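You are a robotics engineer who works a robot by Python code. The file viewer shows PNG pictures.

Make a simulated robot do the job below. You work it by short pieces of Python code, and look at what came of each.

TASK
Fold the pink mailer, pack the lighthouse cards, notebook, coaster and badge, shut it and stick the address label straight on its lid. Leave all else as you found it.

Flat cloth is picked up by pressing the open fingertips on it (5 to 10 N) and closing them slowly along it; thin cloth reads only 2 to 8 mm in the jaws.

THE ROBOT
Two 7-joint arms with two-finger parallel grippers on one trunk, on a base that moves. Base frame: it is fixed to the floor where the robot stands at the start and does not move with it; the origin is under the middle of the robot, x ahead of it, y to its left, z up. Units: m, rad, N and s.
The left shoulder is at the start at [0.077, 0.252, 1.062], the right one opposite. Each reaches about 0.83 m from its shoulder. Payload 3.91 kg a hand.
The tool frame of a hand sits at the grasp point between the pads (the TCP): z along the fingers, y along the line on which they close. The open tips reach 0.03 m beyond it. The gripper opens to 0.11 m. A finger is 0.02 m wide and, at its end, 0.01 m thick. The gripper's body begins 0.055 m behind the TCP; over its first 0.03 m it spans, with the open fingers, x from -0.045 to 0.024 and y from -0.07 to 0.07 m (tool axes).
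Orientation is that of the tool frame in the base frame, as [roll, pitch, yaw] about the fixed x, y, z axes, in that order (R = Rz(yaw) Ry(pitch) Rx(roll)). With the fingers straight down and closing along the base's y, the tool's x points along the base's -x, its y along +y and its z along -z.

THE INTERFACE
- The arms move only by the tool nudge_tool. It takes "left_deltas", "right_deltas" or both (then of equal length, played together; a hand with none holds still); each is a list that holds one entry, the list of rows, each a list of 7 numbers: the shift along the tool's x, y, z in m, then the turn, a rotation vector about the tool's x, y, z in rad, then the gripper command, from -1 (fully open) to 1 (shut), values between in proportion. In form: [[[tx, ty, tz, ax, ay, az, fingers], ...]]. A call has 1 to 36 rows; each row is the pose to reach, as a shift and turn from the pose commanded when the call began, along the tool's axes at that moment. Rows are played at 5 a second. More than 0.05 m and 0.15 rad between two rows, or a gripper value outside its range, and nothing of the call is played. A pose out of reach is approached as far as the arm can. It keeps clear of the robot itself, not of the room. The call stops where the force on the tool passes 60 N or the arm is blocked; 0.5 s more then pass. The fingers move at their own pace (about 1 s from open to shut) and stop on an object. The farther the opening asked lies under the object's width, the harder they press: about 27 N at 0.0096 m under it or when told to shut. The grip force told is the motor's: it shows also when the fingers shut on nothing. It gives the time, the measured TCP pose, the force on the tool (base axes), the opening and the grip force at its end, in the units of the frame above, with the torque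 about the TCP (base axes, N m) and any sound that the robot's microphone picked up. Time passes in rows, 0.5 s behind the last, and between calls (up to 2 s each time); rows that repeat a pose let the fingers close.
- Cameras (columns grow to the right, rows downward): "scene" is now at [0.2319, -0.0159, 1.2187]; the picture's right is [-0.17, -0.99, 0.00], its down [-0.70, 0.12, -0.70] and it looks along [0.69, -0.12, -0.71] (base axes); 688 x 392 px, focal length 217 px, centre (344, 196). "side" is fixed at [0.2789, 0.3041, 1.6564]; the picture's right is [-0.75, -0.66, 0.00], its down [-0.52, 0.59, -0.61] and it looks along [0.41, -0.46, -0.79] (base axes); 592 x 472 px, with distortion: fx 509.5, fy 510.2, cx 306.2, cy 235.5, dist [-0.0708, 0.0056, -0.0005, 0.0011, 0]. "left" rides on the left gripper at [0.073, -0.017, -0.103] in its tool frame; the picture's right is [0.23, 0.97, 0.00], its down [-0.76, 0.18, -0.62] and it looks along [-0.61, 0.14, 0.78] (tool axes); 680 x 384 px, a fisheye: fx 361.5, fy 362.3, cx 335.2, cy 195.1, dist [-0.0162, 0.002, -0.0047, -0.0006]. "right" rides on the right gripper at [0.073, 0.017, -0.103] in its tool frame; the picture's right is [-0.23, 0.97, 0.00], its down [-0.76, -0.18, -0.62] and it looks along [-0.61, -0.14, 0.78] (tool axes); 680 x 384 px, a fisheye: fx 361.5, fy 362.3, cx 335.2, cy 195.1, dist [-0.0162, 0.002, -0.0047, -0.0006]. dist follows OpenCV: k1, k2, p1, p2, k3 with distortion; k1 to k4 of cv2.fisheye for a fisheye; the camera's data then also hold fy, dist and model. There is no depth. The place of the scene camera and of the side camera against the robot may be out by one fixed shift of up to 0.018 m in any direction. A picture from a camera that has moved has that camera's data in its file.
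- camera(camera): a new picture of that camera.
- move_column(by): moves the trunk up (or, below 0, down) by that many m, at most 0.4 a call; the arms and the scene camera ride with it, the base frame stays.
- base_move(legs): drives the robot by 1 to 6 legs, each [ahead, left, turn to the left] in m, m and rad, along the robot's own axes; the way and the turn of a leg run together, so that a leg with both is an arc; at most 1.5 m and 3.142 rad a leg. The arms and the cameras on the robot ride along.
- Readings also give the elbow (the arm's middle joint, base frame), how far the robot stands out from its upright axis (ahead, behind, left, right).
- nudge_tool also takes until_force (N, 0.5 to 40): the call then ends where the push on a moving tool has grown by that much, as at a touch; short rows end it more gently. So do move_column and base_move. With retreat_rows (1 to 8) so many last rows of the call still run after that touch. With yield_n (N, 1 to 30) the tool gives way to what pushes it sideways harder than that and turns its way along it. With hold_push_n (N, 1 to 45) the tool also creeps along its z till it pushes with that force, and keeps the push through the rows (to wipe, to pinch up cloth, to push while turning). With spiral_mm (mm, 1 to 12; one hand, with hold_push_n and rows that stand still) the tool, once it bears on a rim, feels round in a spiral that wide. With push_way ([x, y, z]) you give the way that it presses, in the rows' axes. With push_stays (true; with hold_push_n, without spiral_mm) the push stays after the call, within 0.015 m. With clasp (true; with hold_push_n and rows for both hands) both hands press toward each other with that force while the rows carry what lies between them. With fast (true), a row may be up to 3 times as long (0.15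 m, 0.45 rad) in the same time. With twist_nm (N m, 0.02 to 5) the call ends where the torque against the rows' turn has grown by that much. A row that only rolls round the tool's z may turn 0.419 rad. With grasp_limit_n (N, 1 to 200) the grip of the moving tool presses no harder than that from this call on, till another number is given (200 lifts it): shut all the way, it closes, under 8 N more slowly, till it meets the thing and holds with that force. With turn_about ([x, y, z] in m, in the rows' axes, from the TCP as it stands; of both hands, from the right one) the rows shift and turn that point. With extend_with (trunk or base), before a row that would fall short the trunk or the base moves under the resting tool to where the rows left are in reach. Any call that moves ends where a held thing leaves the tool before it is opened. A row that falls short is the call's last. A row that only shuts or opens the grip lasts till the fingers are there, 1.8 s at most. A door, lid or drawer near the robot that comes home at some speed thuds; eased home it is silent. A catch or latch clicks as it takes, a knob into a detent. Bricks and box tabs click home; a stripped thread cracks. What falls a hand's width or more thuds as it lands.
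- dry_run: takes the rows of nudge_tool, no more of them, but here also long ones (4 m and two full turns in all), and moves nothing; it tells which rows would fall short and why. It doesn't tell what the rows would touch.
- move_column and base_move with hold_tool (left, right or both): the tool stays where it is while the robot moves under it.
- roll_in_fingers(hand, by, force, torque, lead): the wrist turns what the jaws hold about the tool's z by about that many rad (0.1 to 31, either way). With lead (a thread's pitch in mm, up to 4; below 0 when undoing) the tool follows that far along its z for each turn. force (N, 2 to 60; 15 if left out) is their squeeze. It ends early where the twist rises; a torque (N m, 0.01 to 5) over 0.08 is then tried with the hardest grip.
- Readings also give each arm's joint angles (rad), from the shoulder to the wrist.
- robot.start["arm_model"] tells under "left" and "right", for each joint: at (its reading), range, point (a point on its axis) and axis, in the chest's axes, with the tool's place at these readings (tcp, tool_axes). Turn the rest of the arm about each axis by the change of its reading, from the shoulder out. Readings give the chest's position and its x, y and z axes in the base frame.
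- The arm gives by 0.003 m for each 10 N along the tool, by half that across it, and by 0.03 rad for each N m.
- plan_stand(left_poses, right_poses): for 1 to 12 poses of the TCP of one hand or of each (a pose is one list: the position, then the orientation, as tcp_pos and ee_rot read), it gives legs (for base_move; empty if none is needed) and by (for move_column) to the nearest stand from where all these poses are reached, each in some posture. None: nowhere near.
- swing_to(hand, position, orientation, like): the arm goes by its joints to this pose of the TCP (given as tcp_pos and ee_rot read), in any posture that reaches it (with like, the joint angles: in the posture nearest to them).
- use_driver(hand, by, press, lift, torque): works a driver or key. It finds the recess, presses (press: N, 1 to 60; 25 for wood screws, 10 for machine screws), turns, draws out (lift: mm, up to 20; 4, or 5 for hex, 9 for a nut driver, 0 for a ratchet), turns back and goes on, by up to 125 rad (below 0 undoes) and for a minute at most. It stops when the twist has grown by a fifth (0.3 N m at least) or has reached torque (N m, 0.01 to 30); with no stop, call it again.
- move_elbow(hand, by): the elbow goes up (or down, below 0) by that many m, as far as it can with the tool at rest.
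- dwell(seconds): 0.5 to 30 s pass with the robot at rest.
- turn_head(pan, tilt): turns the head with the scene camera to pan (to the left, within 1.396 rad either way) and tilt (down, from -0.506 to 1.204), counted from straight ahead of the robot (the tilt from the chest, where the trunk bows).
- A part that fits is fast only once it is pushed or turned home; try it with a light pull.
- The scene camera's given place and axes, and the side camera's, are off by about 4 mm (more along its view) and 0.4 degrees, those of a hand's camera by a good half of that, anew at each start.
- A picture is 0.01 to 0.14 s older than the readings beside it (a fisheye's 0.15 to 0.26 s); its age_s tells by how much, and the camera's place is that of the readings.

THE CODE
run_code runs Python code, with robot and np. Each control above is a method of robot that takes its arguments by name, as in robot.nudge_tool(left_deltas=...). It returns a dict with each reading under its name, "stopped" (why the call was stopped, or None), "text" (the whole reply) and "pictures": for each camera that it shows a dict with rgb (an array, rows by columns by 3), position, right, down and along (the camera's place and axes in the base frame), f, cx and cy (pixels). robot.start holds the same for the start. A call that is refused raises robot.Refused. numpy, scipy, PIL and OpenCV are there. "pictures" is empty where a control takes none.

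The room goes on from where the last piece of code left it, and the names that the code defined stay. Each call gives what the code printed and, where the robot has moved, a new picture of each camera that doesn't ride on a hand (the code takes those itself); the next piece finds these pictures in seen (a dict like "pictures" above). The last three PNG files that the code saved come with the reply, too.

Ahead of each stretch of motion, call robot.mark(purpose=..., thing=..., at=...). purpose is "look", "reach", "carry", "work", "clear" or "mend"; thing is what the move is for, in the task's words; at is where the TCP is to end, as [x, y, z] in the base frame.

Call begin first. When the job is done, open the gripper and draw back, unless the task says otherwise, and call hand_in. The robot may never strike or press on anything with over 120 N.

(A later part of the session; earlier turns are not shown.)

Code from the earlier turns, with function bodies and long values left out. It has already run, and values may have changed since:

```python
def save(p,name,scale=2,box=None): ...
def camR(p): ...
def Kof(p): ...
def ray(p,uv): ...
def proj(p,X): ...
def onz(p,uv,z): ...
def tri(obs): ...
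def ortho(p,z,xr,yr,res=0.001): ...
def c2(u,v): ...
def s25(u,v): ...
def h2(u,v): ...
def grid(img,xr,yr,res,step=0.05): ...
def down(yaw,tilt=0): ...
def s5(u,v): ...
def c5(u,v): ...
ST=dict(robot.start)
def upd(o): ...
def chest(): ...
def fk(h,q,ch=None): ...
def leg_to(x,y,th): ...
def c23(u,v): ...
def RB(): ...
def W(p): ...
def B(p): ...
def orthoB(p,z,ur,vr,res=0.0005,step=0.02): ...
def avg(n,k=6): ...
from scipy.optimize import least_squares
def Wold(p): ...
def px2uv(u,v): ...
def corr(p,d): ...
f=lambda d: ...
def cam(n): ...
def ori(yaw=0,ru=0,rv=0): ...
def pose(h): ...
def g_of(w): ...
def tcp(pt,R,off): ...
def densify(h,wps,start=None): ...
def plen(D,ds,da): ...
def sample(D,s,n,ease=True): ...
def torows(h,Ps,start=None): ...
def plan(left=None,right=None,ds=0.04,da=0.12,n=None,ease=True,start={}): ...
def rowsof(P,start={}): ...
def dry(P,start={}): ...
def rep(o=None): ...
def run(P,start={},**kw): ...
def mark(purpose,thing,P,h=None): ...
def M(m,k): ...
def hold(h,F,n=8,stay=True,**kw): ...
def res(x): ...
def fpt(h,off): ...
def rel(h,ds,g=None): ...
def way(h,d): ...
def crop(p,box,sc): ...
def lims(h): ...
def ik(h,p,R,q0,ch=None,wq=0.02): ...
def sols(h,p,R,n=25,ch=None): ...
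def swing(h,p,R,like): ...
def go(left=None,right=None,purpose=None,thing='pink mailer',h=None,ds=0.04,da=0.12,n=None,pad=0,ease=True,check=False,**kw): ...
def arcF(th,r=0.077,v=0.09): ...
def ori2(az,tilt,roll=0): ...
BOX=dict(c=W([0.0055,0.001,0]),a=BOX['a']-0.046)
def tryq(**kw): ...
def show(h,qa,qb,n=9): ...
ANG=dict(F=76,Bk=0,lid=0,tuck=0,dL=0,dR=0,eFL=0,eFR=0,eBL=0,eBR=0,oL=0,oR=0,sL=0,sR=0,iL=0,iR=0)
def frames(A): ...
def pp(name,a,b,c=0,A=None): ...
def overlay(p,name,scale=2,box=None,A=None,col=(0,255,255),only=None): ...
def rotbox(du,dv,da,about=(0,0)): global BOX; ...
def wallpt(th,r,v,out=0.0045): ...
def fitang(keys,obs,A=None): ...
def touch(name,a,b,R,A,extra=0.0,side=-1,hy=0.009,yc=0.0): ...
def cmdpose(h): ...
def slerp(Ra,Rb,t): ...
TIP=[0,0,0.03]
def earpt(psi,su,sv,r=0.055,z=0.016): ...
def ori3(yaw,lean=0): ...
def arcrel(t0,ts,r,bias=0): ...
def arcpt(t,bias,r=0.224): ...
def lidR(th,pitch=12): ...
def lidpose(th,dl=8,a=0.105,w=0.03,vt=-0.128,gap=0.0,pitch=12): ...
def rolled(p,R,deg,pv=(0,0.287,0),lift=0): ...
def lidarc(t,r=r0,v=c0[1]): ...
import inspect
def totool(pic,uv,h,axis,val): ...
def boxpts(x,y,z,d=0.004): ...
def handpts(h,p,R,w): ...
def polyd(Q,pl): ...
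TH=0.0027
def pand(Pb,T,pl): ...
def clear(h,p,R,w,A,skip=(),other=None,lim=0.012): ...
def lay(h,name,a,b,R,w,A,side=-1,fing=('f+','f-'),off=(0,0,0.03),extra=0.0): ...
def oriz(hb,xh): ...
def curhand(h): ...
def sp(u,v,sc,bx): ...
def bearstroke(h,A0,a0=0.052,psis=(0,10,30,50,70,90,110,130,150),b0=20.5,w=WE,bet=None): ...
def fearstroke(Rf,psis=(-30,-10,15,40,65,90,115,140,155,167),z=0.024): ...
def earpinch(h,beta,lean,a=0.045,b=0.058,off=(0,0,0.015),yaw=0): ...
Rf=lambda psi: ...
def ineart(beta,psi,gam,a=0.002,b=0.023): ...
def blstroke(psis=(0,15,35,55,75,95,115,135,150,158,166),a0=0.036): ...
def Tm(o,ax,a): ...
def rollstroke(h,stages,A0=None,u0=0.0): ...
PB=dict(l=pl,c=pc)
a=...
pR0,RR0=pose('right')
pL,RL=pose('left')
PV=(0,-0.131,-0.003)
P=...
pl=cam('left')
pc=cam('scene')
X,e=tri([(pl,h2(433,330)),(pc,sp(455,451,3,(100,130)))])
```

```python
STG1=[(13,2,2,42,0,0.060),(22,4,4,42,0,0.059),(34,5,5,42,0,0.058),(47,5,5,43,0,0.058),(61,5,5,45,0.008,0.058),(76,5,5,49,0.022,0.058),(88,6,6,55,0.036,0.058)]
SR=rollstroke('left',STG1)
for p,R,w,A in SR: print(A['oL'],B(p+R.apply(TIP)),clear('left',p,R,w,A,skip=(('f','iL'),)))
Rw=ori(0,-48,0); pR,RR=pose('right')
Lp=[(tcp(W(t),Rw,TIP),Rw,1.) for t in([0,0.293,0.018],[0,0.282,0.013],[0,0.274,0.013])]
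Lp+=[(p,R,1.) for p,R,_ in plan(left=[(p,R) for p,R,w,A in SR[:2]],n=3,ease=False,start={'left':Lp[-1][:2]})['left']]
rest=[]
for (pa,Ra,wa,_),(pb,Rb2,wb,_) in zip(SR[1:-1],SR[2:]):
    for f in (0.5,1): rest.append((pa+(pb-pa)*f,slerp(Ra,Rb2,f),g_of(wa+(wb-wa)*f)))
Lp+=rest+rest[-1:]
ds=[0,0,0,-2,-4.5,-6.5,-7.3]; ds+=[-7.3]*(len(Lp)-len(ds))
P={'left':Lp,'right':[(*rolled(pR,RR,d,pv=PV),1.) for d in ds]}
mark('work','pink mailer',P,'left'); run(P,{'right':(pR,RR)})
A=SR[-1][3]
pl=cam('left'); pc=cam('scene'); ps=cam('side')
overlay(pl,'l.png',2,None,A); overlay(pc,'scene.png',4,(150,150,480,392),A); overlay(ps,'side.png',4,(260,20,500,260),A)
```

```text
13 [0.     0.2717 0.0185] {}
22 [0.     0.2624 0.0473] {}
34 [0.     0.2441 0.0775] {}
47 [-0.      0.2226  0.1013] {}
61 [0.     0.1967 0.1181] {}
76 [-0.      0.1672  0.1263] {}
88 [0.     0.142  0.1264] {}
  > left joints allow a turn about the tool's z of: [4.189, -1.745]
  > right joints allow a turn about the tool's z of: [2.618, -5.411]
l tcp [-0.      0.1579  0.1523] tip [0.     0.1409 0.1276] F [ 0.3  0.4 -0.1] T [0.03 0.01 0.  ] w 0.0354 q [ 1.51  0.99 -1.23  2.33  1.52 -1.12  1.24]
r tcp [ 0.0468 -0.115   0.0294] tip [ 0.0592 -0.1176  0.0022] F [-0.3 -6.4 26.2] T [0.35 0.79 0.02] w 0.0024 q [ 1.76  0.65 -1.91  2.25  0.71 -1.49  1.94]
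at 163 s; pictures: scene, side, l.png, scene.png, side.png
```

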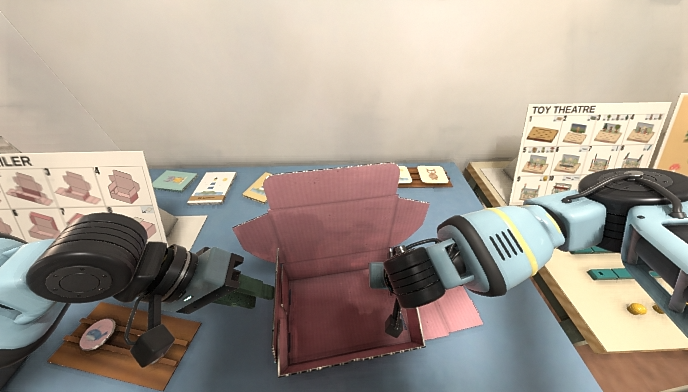

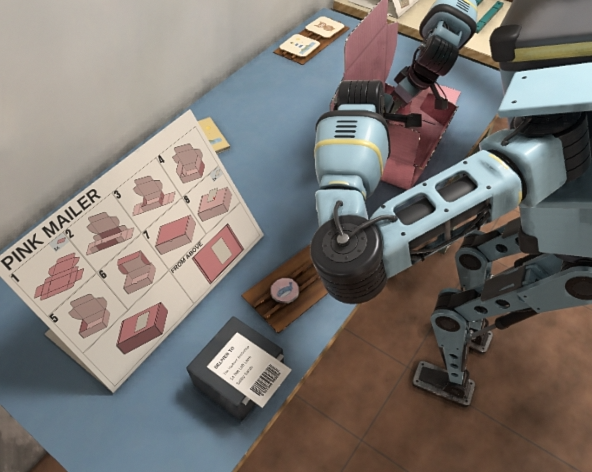

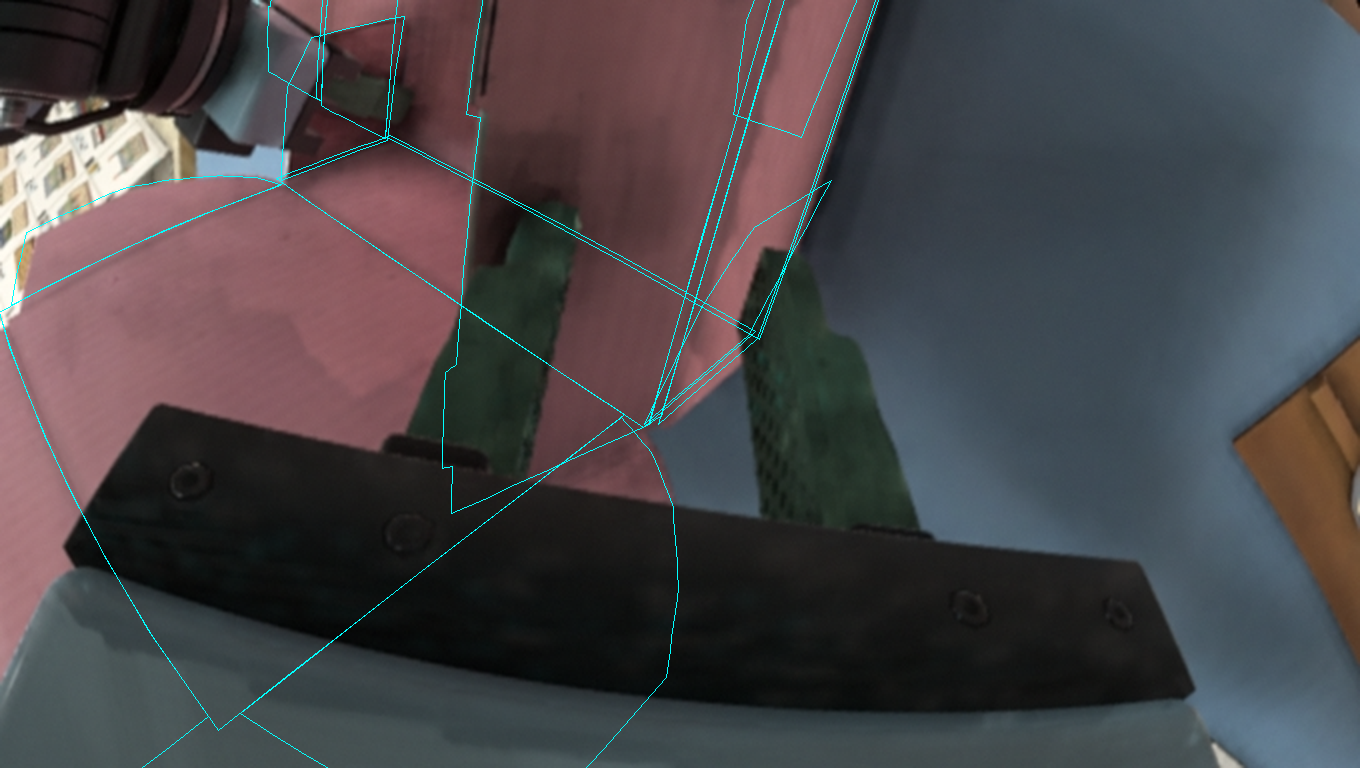

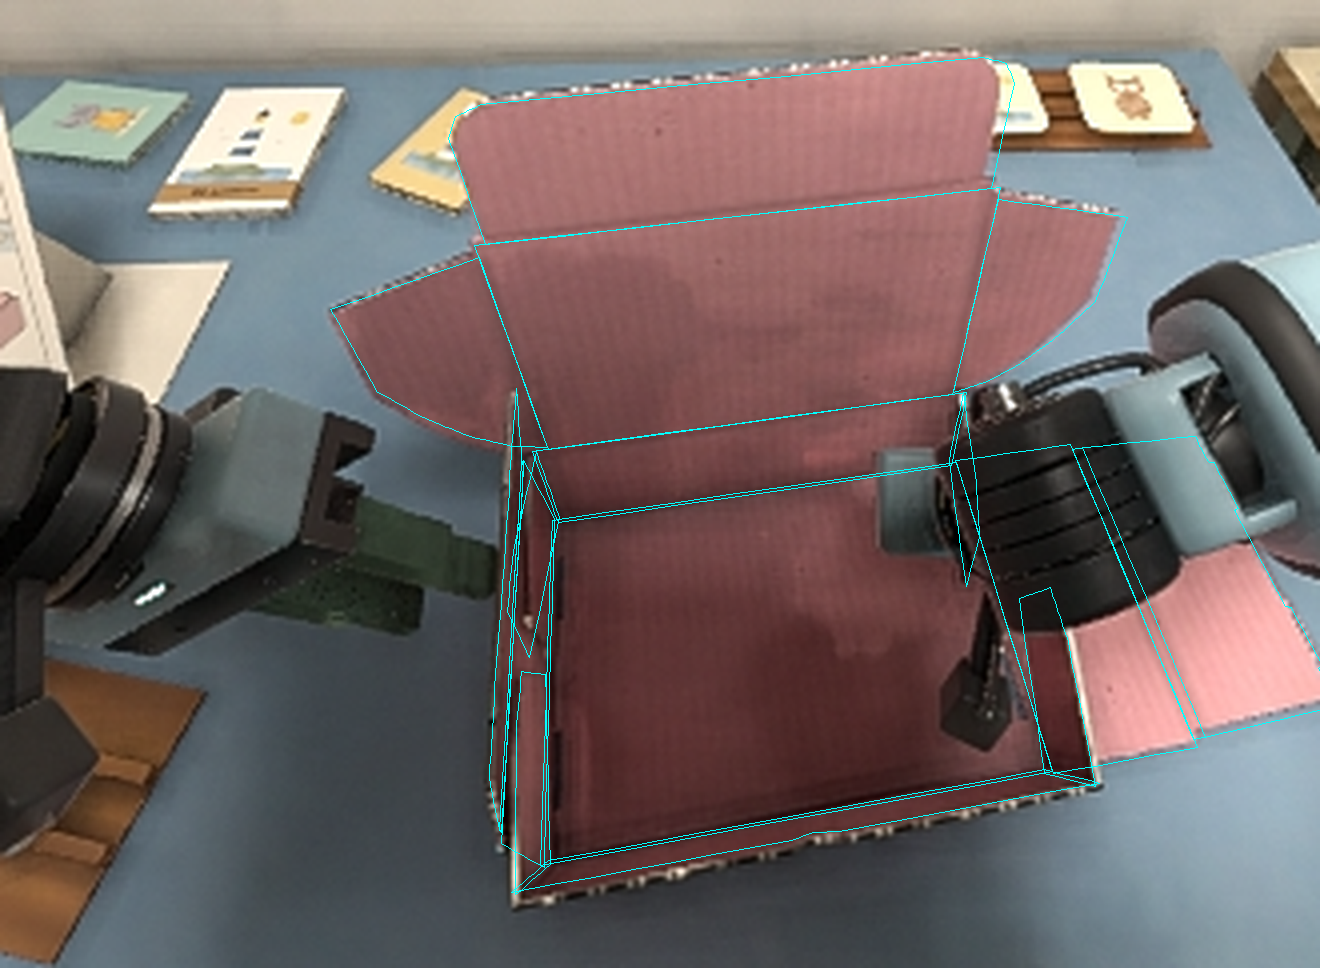

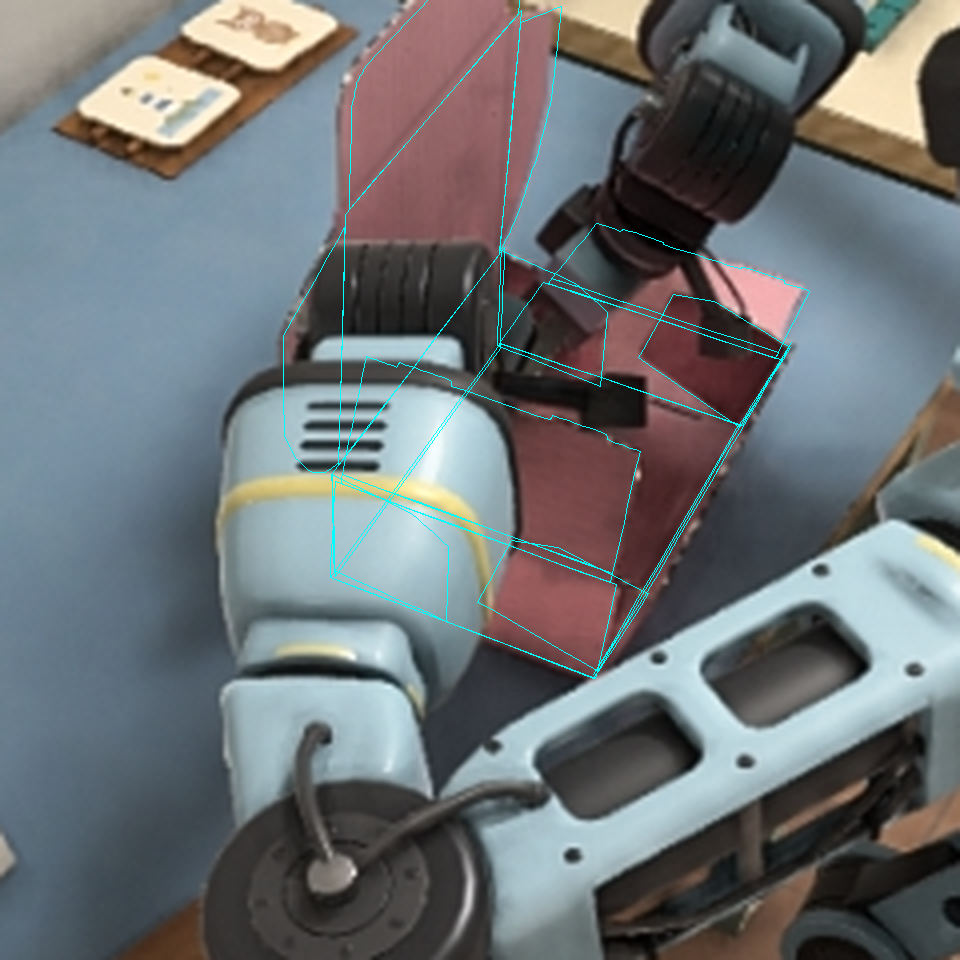

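```python
def rowsfrom(S,k=2):
    out=[]
    for (pa,Ra,wa,_),(pb,Rb2,wb,_) in zip(S[:-1],S[1:]):
        for f in np.arange(1,k+1)/k: out.append((pa+(pb-pa)*f,slerp(Ra,Rb2,f),g_of(wa+(wb-wa)*f)))
    return out
STG2=[(88,6,6,55,0.036,0.058),(89,24,12,63,0.05,0.058),(89,42,20,72,0.062,0.058),(89,56,30,82,0.072,0.058)]
SR=rollstroke('left',STG2)
Lp=rowsfrom(SR,2); Lp+=Lp[-1:]
P={'left':Lp}; mark('work','pink mailer',P); run(P)
A=SR[-1][3]
pl=cam('left'); pc=cam('scene'); ps=cam('side'); pr=cam('right')
overlay(pl,'l.png',2,None,A); overlay(pc,'scene.png',6,(210,240,400,392),A); overlay(ps,'side.png',6,(330,70,480,210),A)
```

```text
> left joints allow a turn about the tool's z of: [4.538, -1.571]
l tcp [-0.0002  0.1118  0.1119] tip [-0.0003  0.1074  0.0822] F [-0.5  2.2  5.8] T [-0.17  0.03 -0.03] w 0.0718 q [ 1.65  0.58 -1.44  2.21  1.32 -1.54  1.57]
r tcp [ 0.0468 -0.115   0.0294] tip [ 0.0592 -0.1176  0.0022] F [-1.4 -6.9 26.9] T [0.31 0.75 0.03] w 0.0024 q [ 1.76  0.65 -1.91  2.25  0.71 -1.49  1.94]
at 165 s; pictures: scene, side, l.png, scene.png, side.png
```

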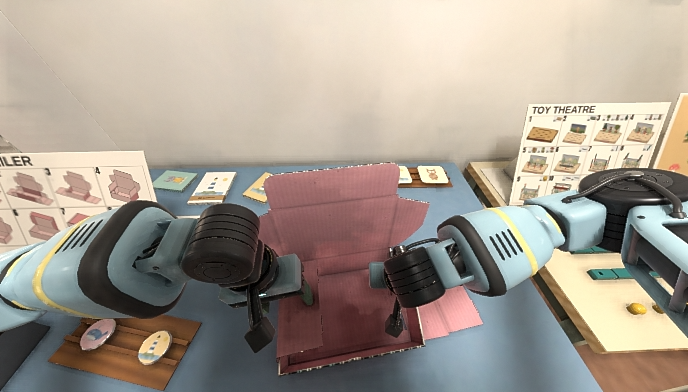

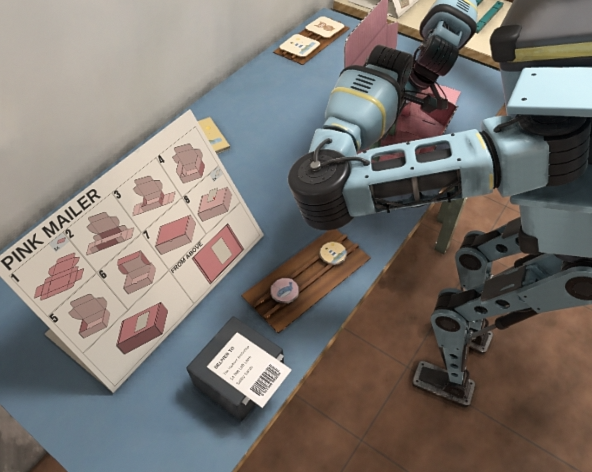

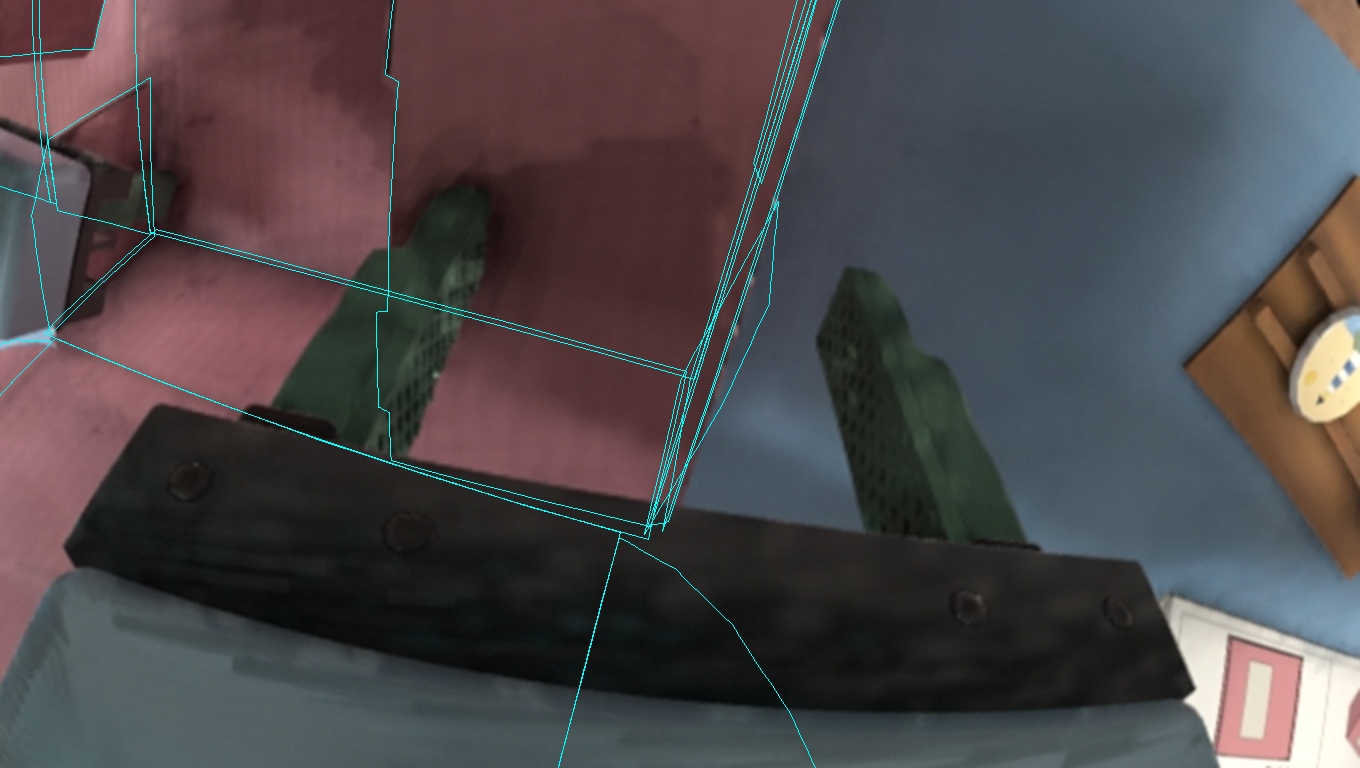

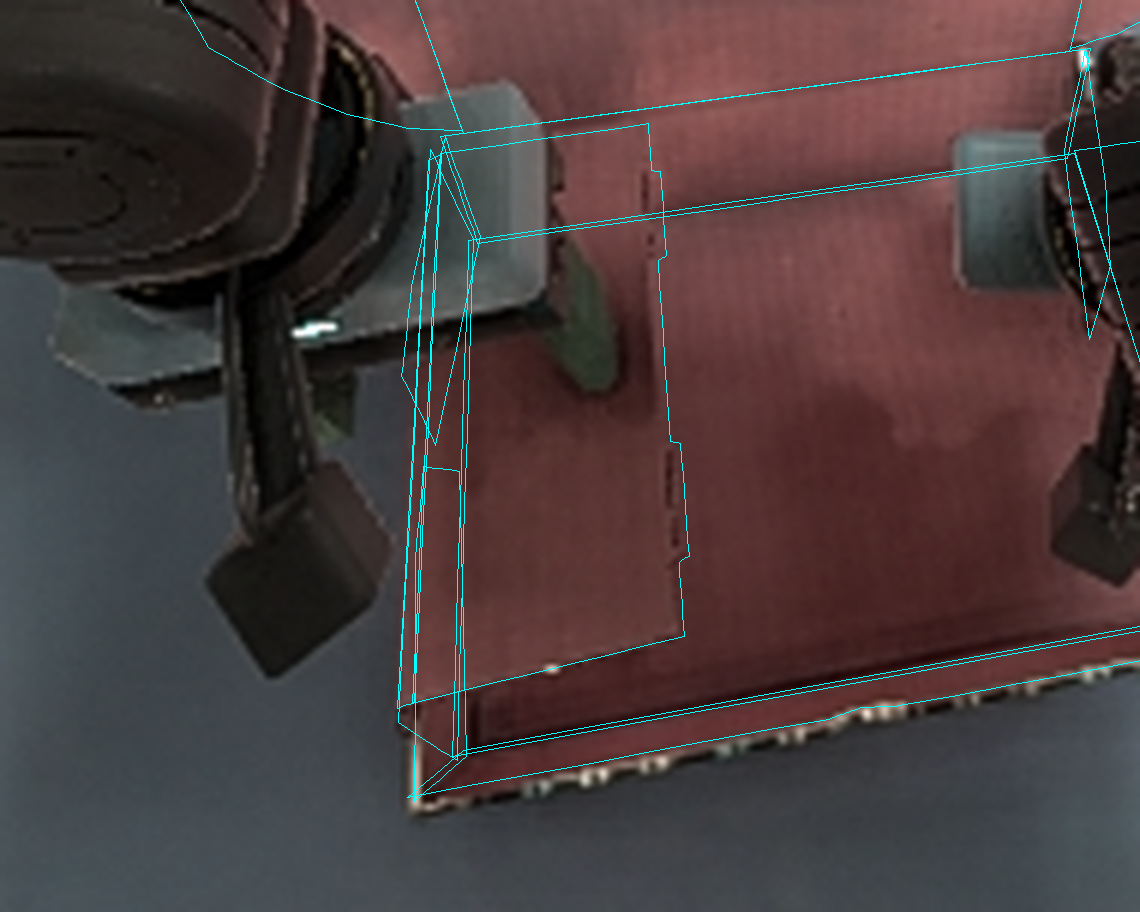

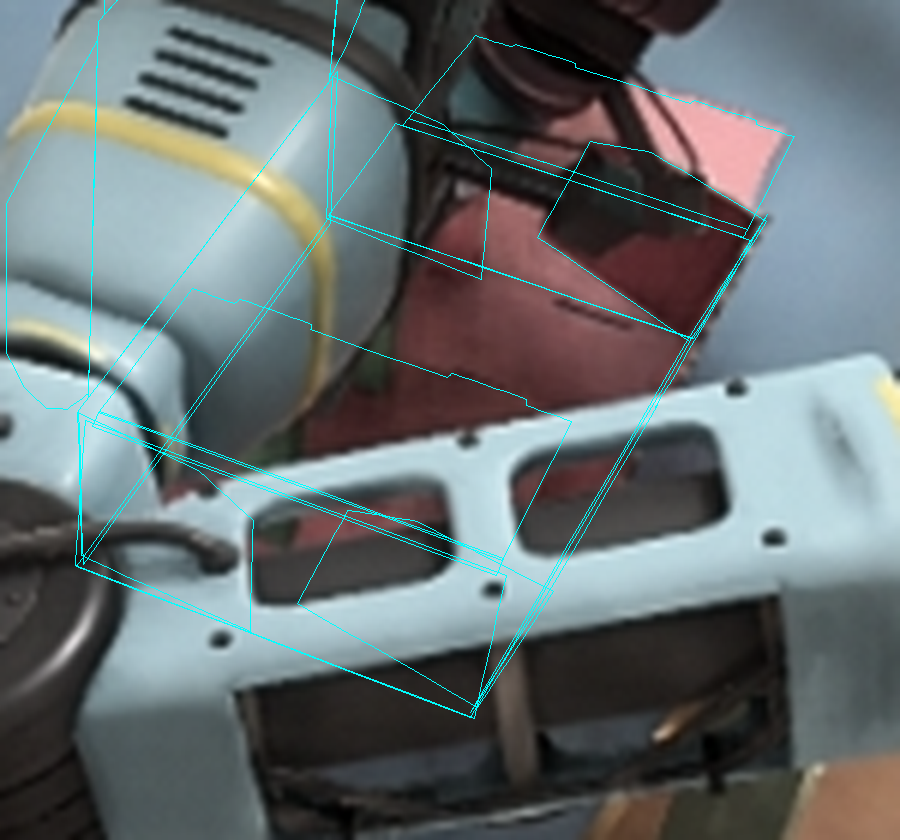

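```python
def closing(h,stages,A0=None):
    s=1 if h=='left' else -1; out=[]
    for o,ss,ii,vA in stages:
        p,R,w,A=rollstroke(h,[(o,ss,ii,90,0.05,0.058)],A0)[0]
        vB=s*B(p)[1]-0.025; w=vA-vB
        out.append((p+RB().apply([0,s*((vA+vB)/2-s*B(p)[1]),0]),R,w,A))
    return out
SC=closing('left',[(89,64,44,0.137),(89,70,60,0.132),(89.5,75,75,0.129)])
for p,R,w,A in SC: print(round(w,4),'B tip',B(p+R.apply([0,-w/2-0.005,0.03])),clear('left',p,R,w,A,skip=(('f','iL'),),other=curhand('right')))
Lp=rowsfrom([SR[-1]]+SC,2); Lp+=Lp[-1:]
print([round((1-g)*0.055,4) for p,R,g in Lp])
P={'left':Lp}; mark('work','pink mailer',P); run(P,{'left':SR[-1][:2]})
A=SC[-1][3]
pl=cam('left'); pc=cam('scene'); ps=cam('side')
overlay(pl,'l.png',2,None,A); overlay(pc,'scene.png',6,(210,240,440,392),A); overlay(ps,'side.png',6,(330,70,480,210),A)
```

```text
0.0665 B tip [0.     0.0655 0.0638] {'f+/eBL': 2, 'f+/oL': 8, 'f+/sL': 9}
0.0534 B tip [-0.      0.0736  0.0445] {'f+/eFL': 8, 'f+/eBL': 0, 'f+/oL': 3, 'f+/sL': 4}
0.0377 B tip [0.     0.0863 0.0298] {'f+/eFL': 3, 'f+/eBL': 0, 'f+/oL': 1, 'f+/sL': 2}
[0.0693, 0.0665, 0.06, 0.0534, 0.0456, 0.0377, 0.0377]
STOPPED: stopped in row 5 (left hand): the force on the tool passed its limit at 65 N (the readings are from after the stop); the commanded pose is now the measured one
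  > left joints allow a turn about the tool's z of: [4.712, -1.571]
  > stops so far: 1, the hardest at 65 N
  > stopped in row 5 (left hand): the force on the tool passed its limit at 65 N (the readings are from after the stop); the commanded pose is now the measured one
l tcp [0.004  0.102  0.1033] tip [0.0042 0.1001 0.0734] F [1.3 3.3 6.4] T [-0.09  0.02 -0.01] w 0.0542 q [ 1.68  0.5  -1.48  2.16  1.3  -1.61  1.61]
r tcp [ 0.0522 -0.1162  0.0317] tip [ 0.0643 -0.1187  0.0044] F [ 0.6 -2.2 -0.1] T [ 0.01  0.53 -0.02] w 0.0024 q [ 1.77  0.66 -1.9   2.25  0.73 -1.48  1.93]
at 166 s; hardest force stop 65 N; pictures: scene, side, l.png, scene.png, side.png
```

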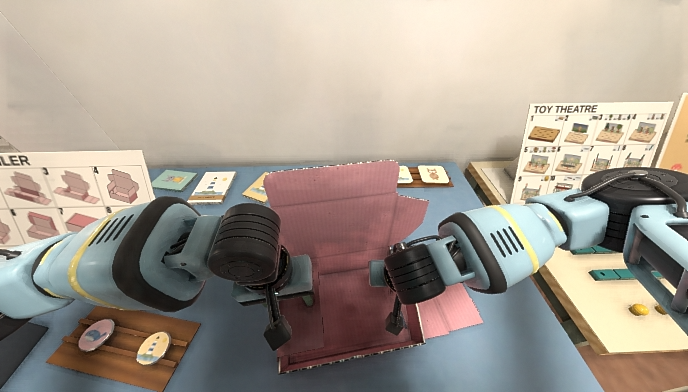

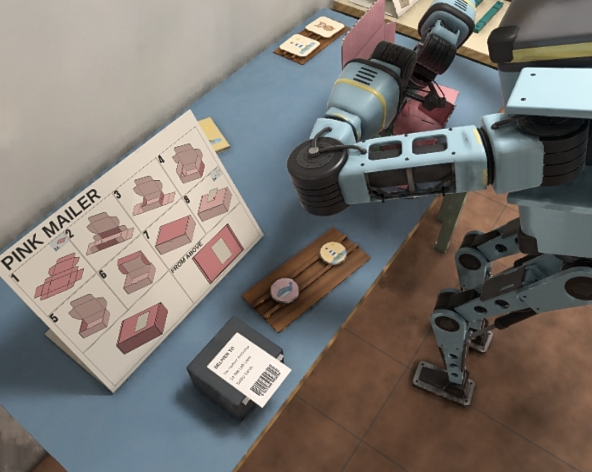

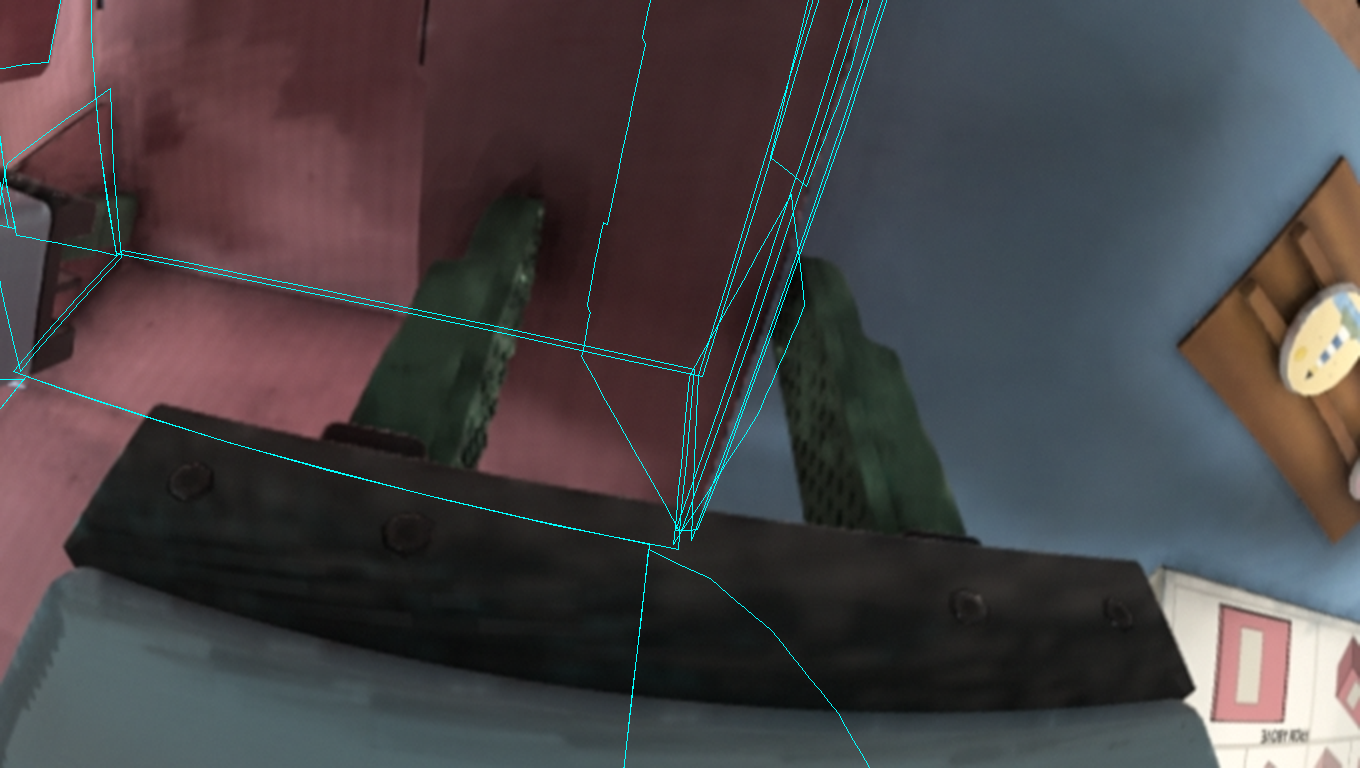

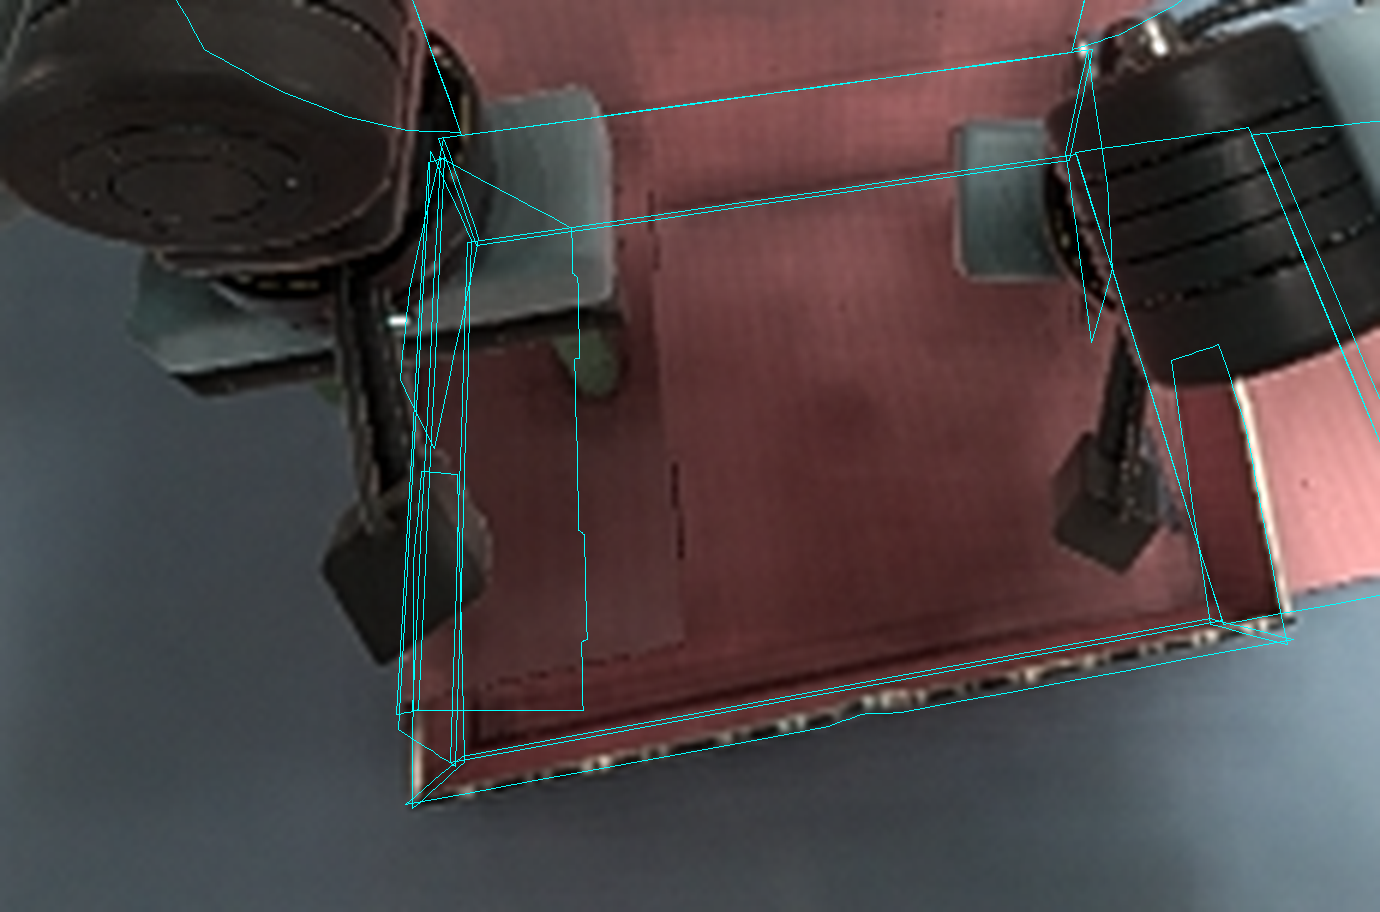

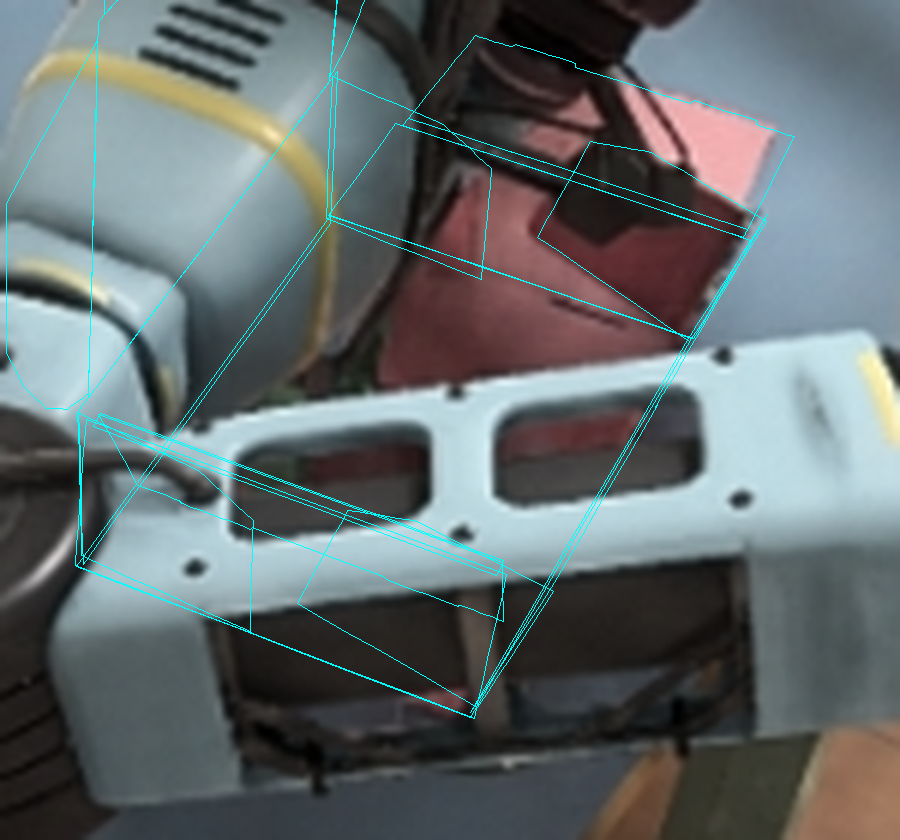

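```python
print(ST['text'])
pl=cam('left'); pc=cam('scene'); ps=cam('side'); pr=cam('right')
def gam(p,g=0.6):
    q=dict(p); q['rgb']=(255*(p['rgb']/255.)**g).astype(np.uint8); return q
save(gam(pl),'l.png',2); save(gam(pr),'r.png',2); save(gam(pc),'scene.png',8,(250,260,380,385))
```

```text
time_s: 166.2
left_tcp_pos: [0.7203, -0.4419, 0.9066]
left_ee_rot: [-3.077, 0.009, -2.931]
left_contact_force: [0.6, 3.5, 6.4]
left_wrist_torque: [-0.09, 0.0, -0.01]
left_width: 0.0542
left_gripper_force: 0.1
left_joint angles: [1.682, 0.497, -1.482, 2.164, 1.302, -1.606, 1.611]
left_elbow: [0.637, -0.1337, 1.0714]
right_tcp_pos: [0.8146, -0.6445, 0.835]
right_ee_rot: [-3.123, 0.424, -3.088]
right_contact_force: [1.1, -2.0, -0.1]
right_wrist_torque: [-0.11, 0.52, -0.02]
right_width: 0.0024
right_gripper_force: 26.8
right_joint angles: [1.766, 0.656, -1.899, 2.246, 0.73, -1.485, 1.927]
right_elbow: [0.8085, -0.9314, 1.0926]
left joints allow a turn about the tool's z of: [4.712, -1.571]
trunk travel left (down, up): [-0.427, 0.087]
robot x, y, heading: [0.3882, -0.5908, 0.24]
stands out: [0.428, 0.28, 0.446, 0.504]
chest position: [0.4243, -0.5805, 1.1722]
chest axes: [[0.8875, 0.2159, -0.407], [-0.2364, 0.9717, 0.0001], [0.3955, 0.0961, 0.9134]]
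head pan, tilt: [-0.169, 0.791]
stops so far: 1, the hardest at 65 N
stopped in row 5 (left hand): the force on the tool passed its limit at 65 N (the readings are from after the stop); the commanded pose is now the measured one
at 166 s; pictures: l.png, r.png, scene.png
```

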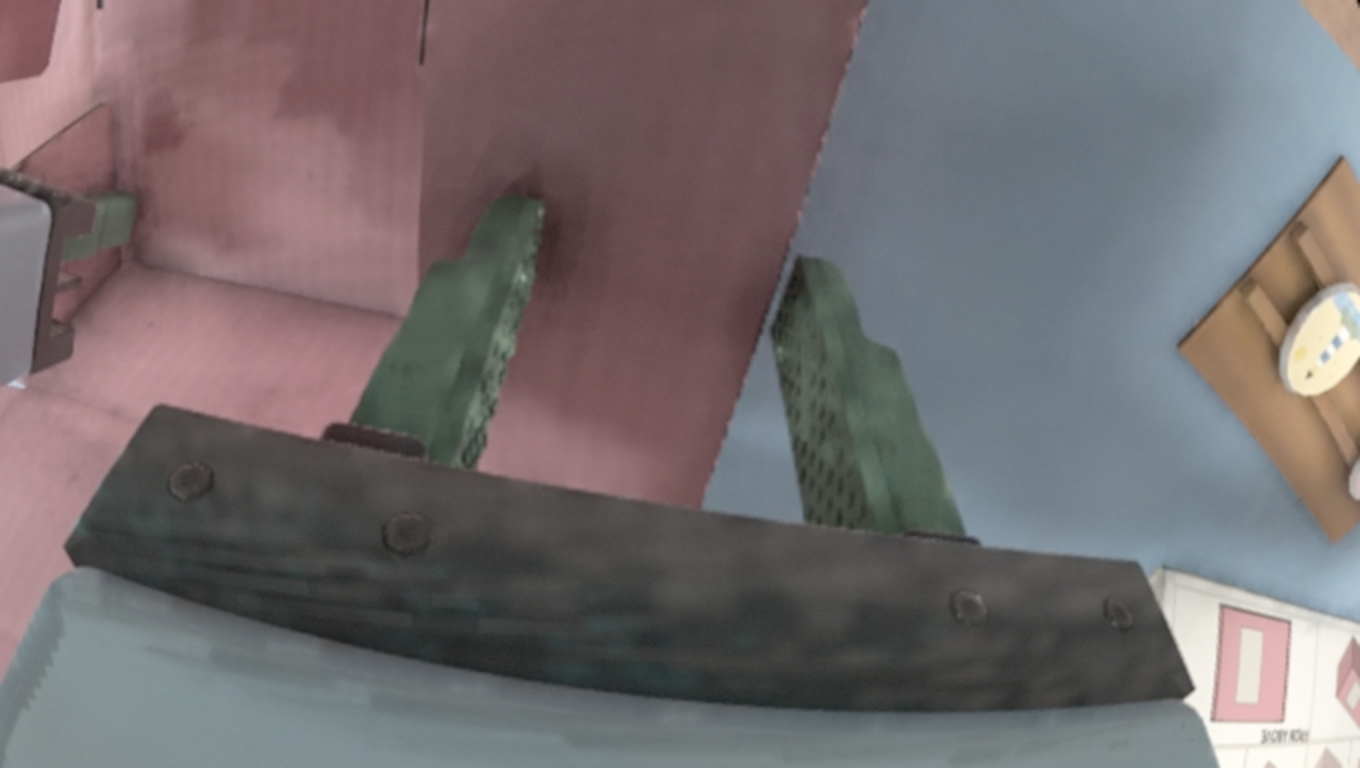

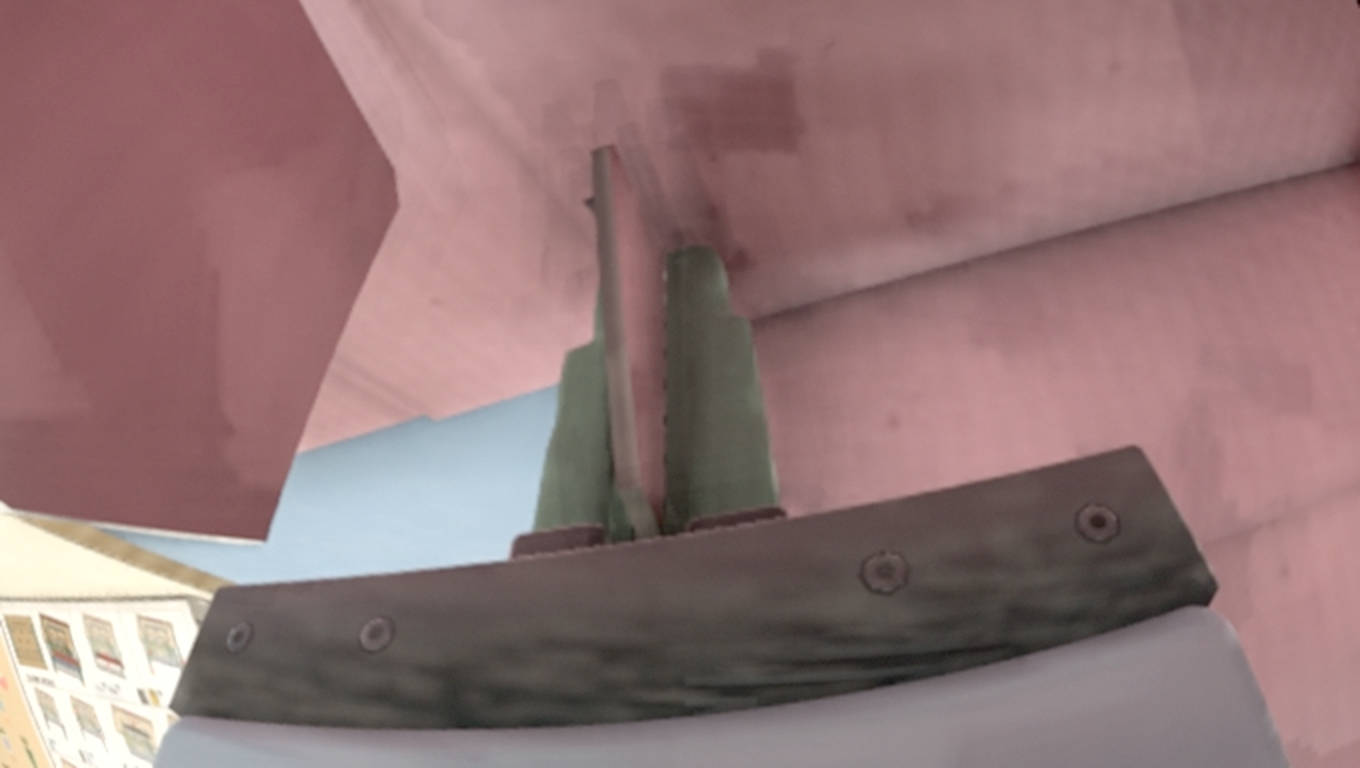

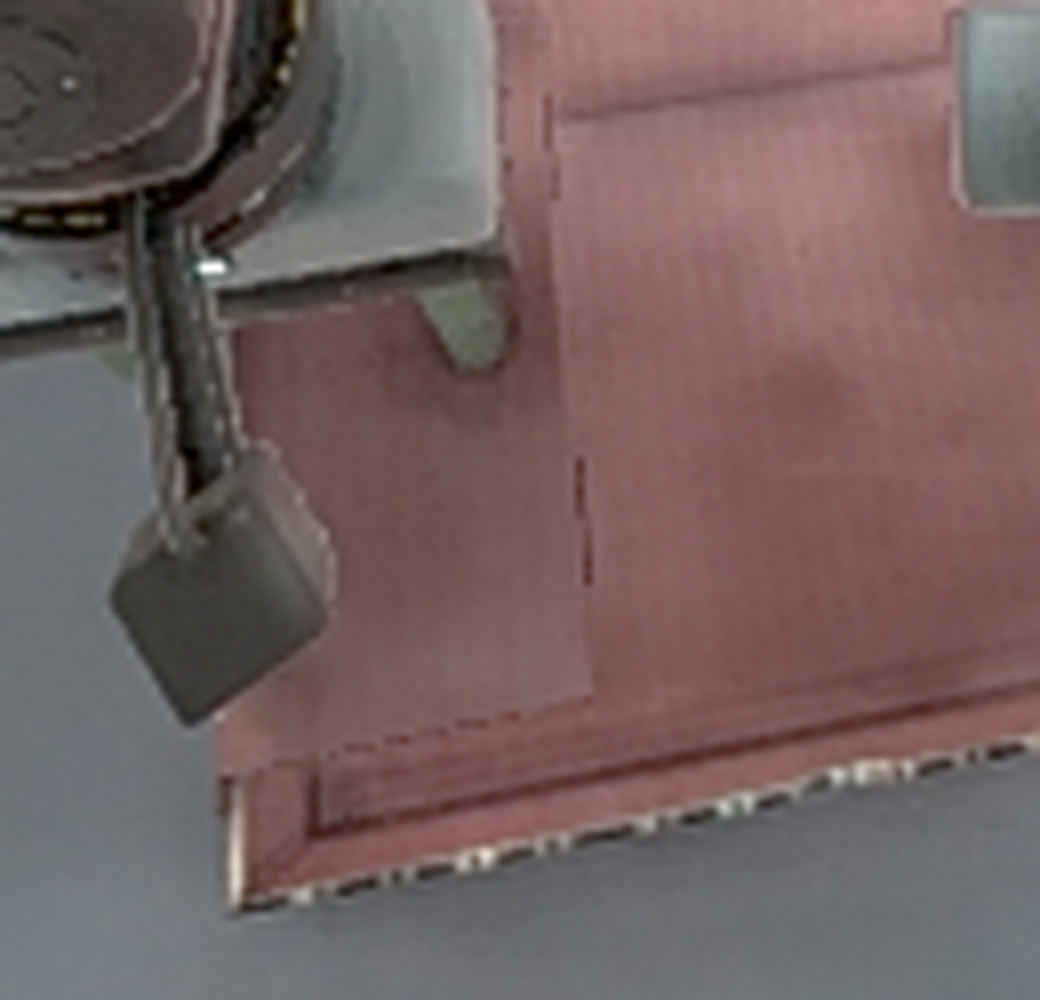

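```python
def fitall(keys,obs,A=None,move=True,prior=None):
    global BOX
    A=dict(A or ANG); B0=dict(BOX)
    def f(x):
        global BOX
        BOX=dict(B0)
        if move: rotbox(x[-3]/1000,x[-2]/1000,np.radians(x[-1]))
        A.update(zip(keys,x)); r=[proj(p,W(pp(*k,A=A)))[0]-np.array(uv) for p,k,uv in obs]
        if prior: r.append(np.array([(A[k]-m)/s for k,(m,s) in prior.items()]))
        return np.concatenate(r)
    s=least_squares(f,[A[k] for k in keys]+([0,0,0] if move else [])); f(s.x); Bn=dict(BOX); BOX=B0
    print({k:round(float(v),1) for k,v in zip(keys+['du','dv','da'],s.x)},s.fun.round(1)); return {k:float(v) for k,v in zip(keys,s.x)},Bn
s8=lambda u,v: sp(u,v,8,(250,260))
obs=[(pl,('iL',-0.028,0.0755,-TH),h2(422,64)),(pc,('iL',-0.028,0.0755,-TH),s8(578,455)),(pc,('iL',-0.06,0.0755,-TH),s8(590,585)),(pc,('iL',-0.078,0.0755,-TH),s8(592,697)),
     (pc,('iL',0.028,0.0755,-TH),s8(556,195)),(pc,('iL',0.06,0.0755,-TH),s8(547,92)),(pc,('oL',-0.0845,0.0765,-TH),s8(217,780)),(pc,('F',-0.0772,0.1228,-TH),s8(237,908)),
     (pc,('base',-0.082,0.1215,0),s8(305,838)),(pl,('base',0.082,-0.1215,0),h2(131,262)),(pr,('oR',0.0845,-0.0765,0),h2(436,420)),(pr,('eFR',-0.059,-0.079,0),h2(268,540))]
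fa,Bn=fitall(['oL','sL','iL','F','eFR'],obs,dict(ANG,oL=90,sL=50,iL=50),prior=dict(sL=(50,20)))
X,e=tri([(pl,h2(422,64)),(pc,s8(578,455))]); print(B(X),e)
_B0=BOX; BOX=Bn; A=dict(ANG,**fa)
overlay(gam(pl),'l.png',2,None,A,only=('iL','sL','oL','base')); overlay(gam(pc),'scene.png',8,(250,260,380,385),A); BOX=_B0
```

```text
{'oL': 91.0, 'sL': 50.5, 'iL': 48.5, 'F': 75.1, 'eFR': 84.9, 'du': 3.3, 'dv': -1.1, 'da': 1.3} [ 2.   4.3  1.9 -1.3  2.3  1.9  3.2 -0.1  1.7  1.6  1.4 -0.2  0.8  3.5  0.3  3.   1.2  0.3 -2.1  1.1  0.6 -2.  -0.2 -1.2  0. ]
[-0.0307  0.0466  0.0787] [0.0, 0.0]
at 166 s; pictures: l.png, scene.png
```

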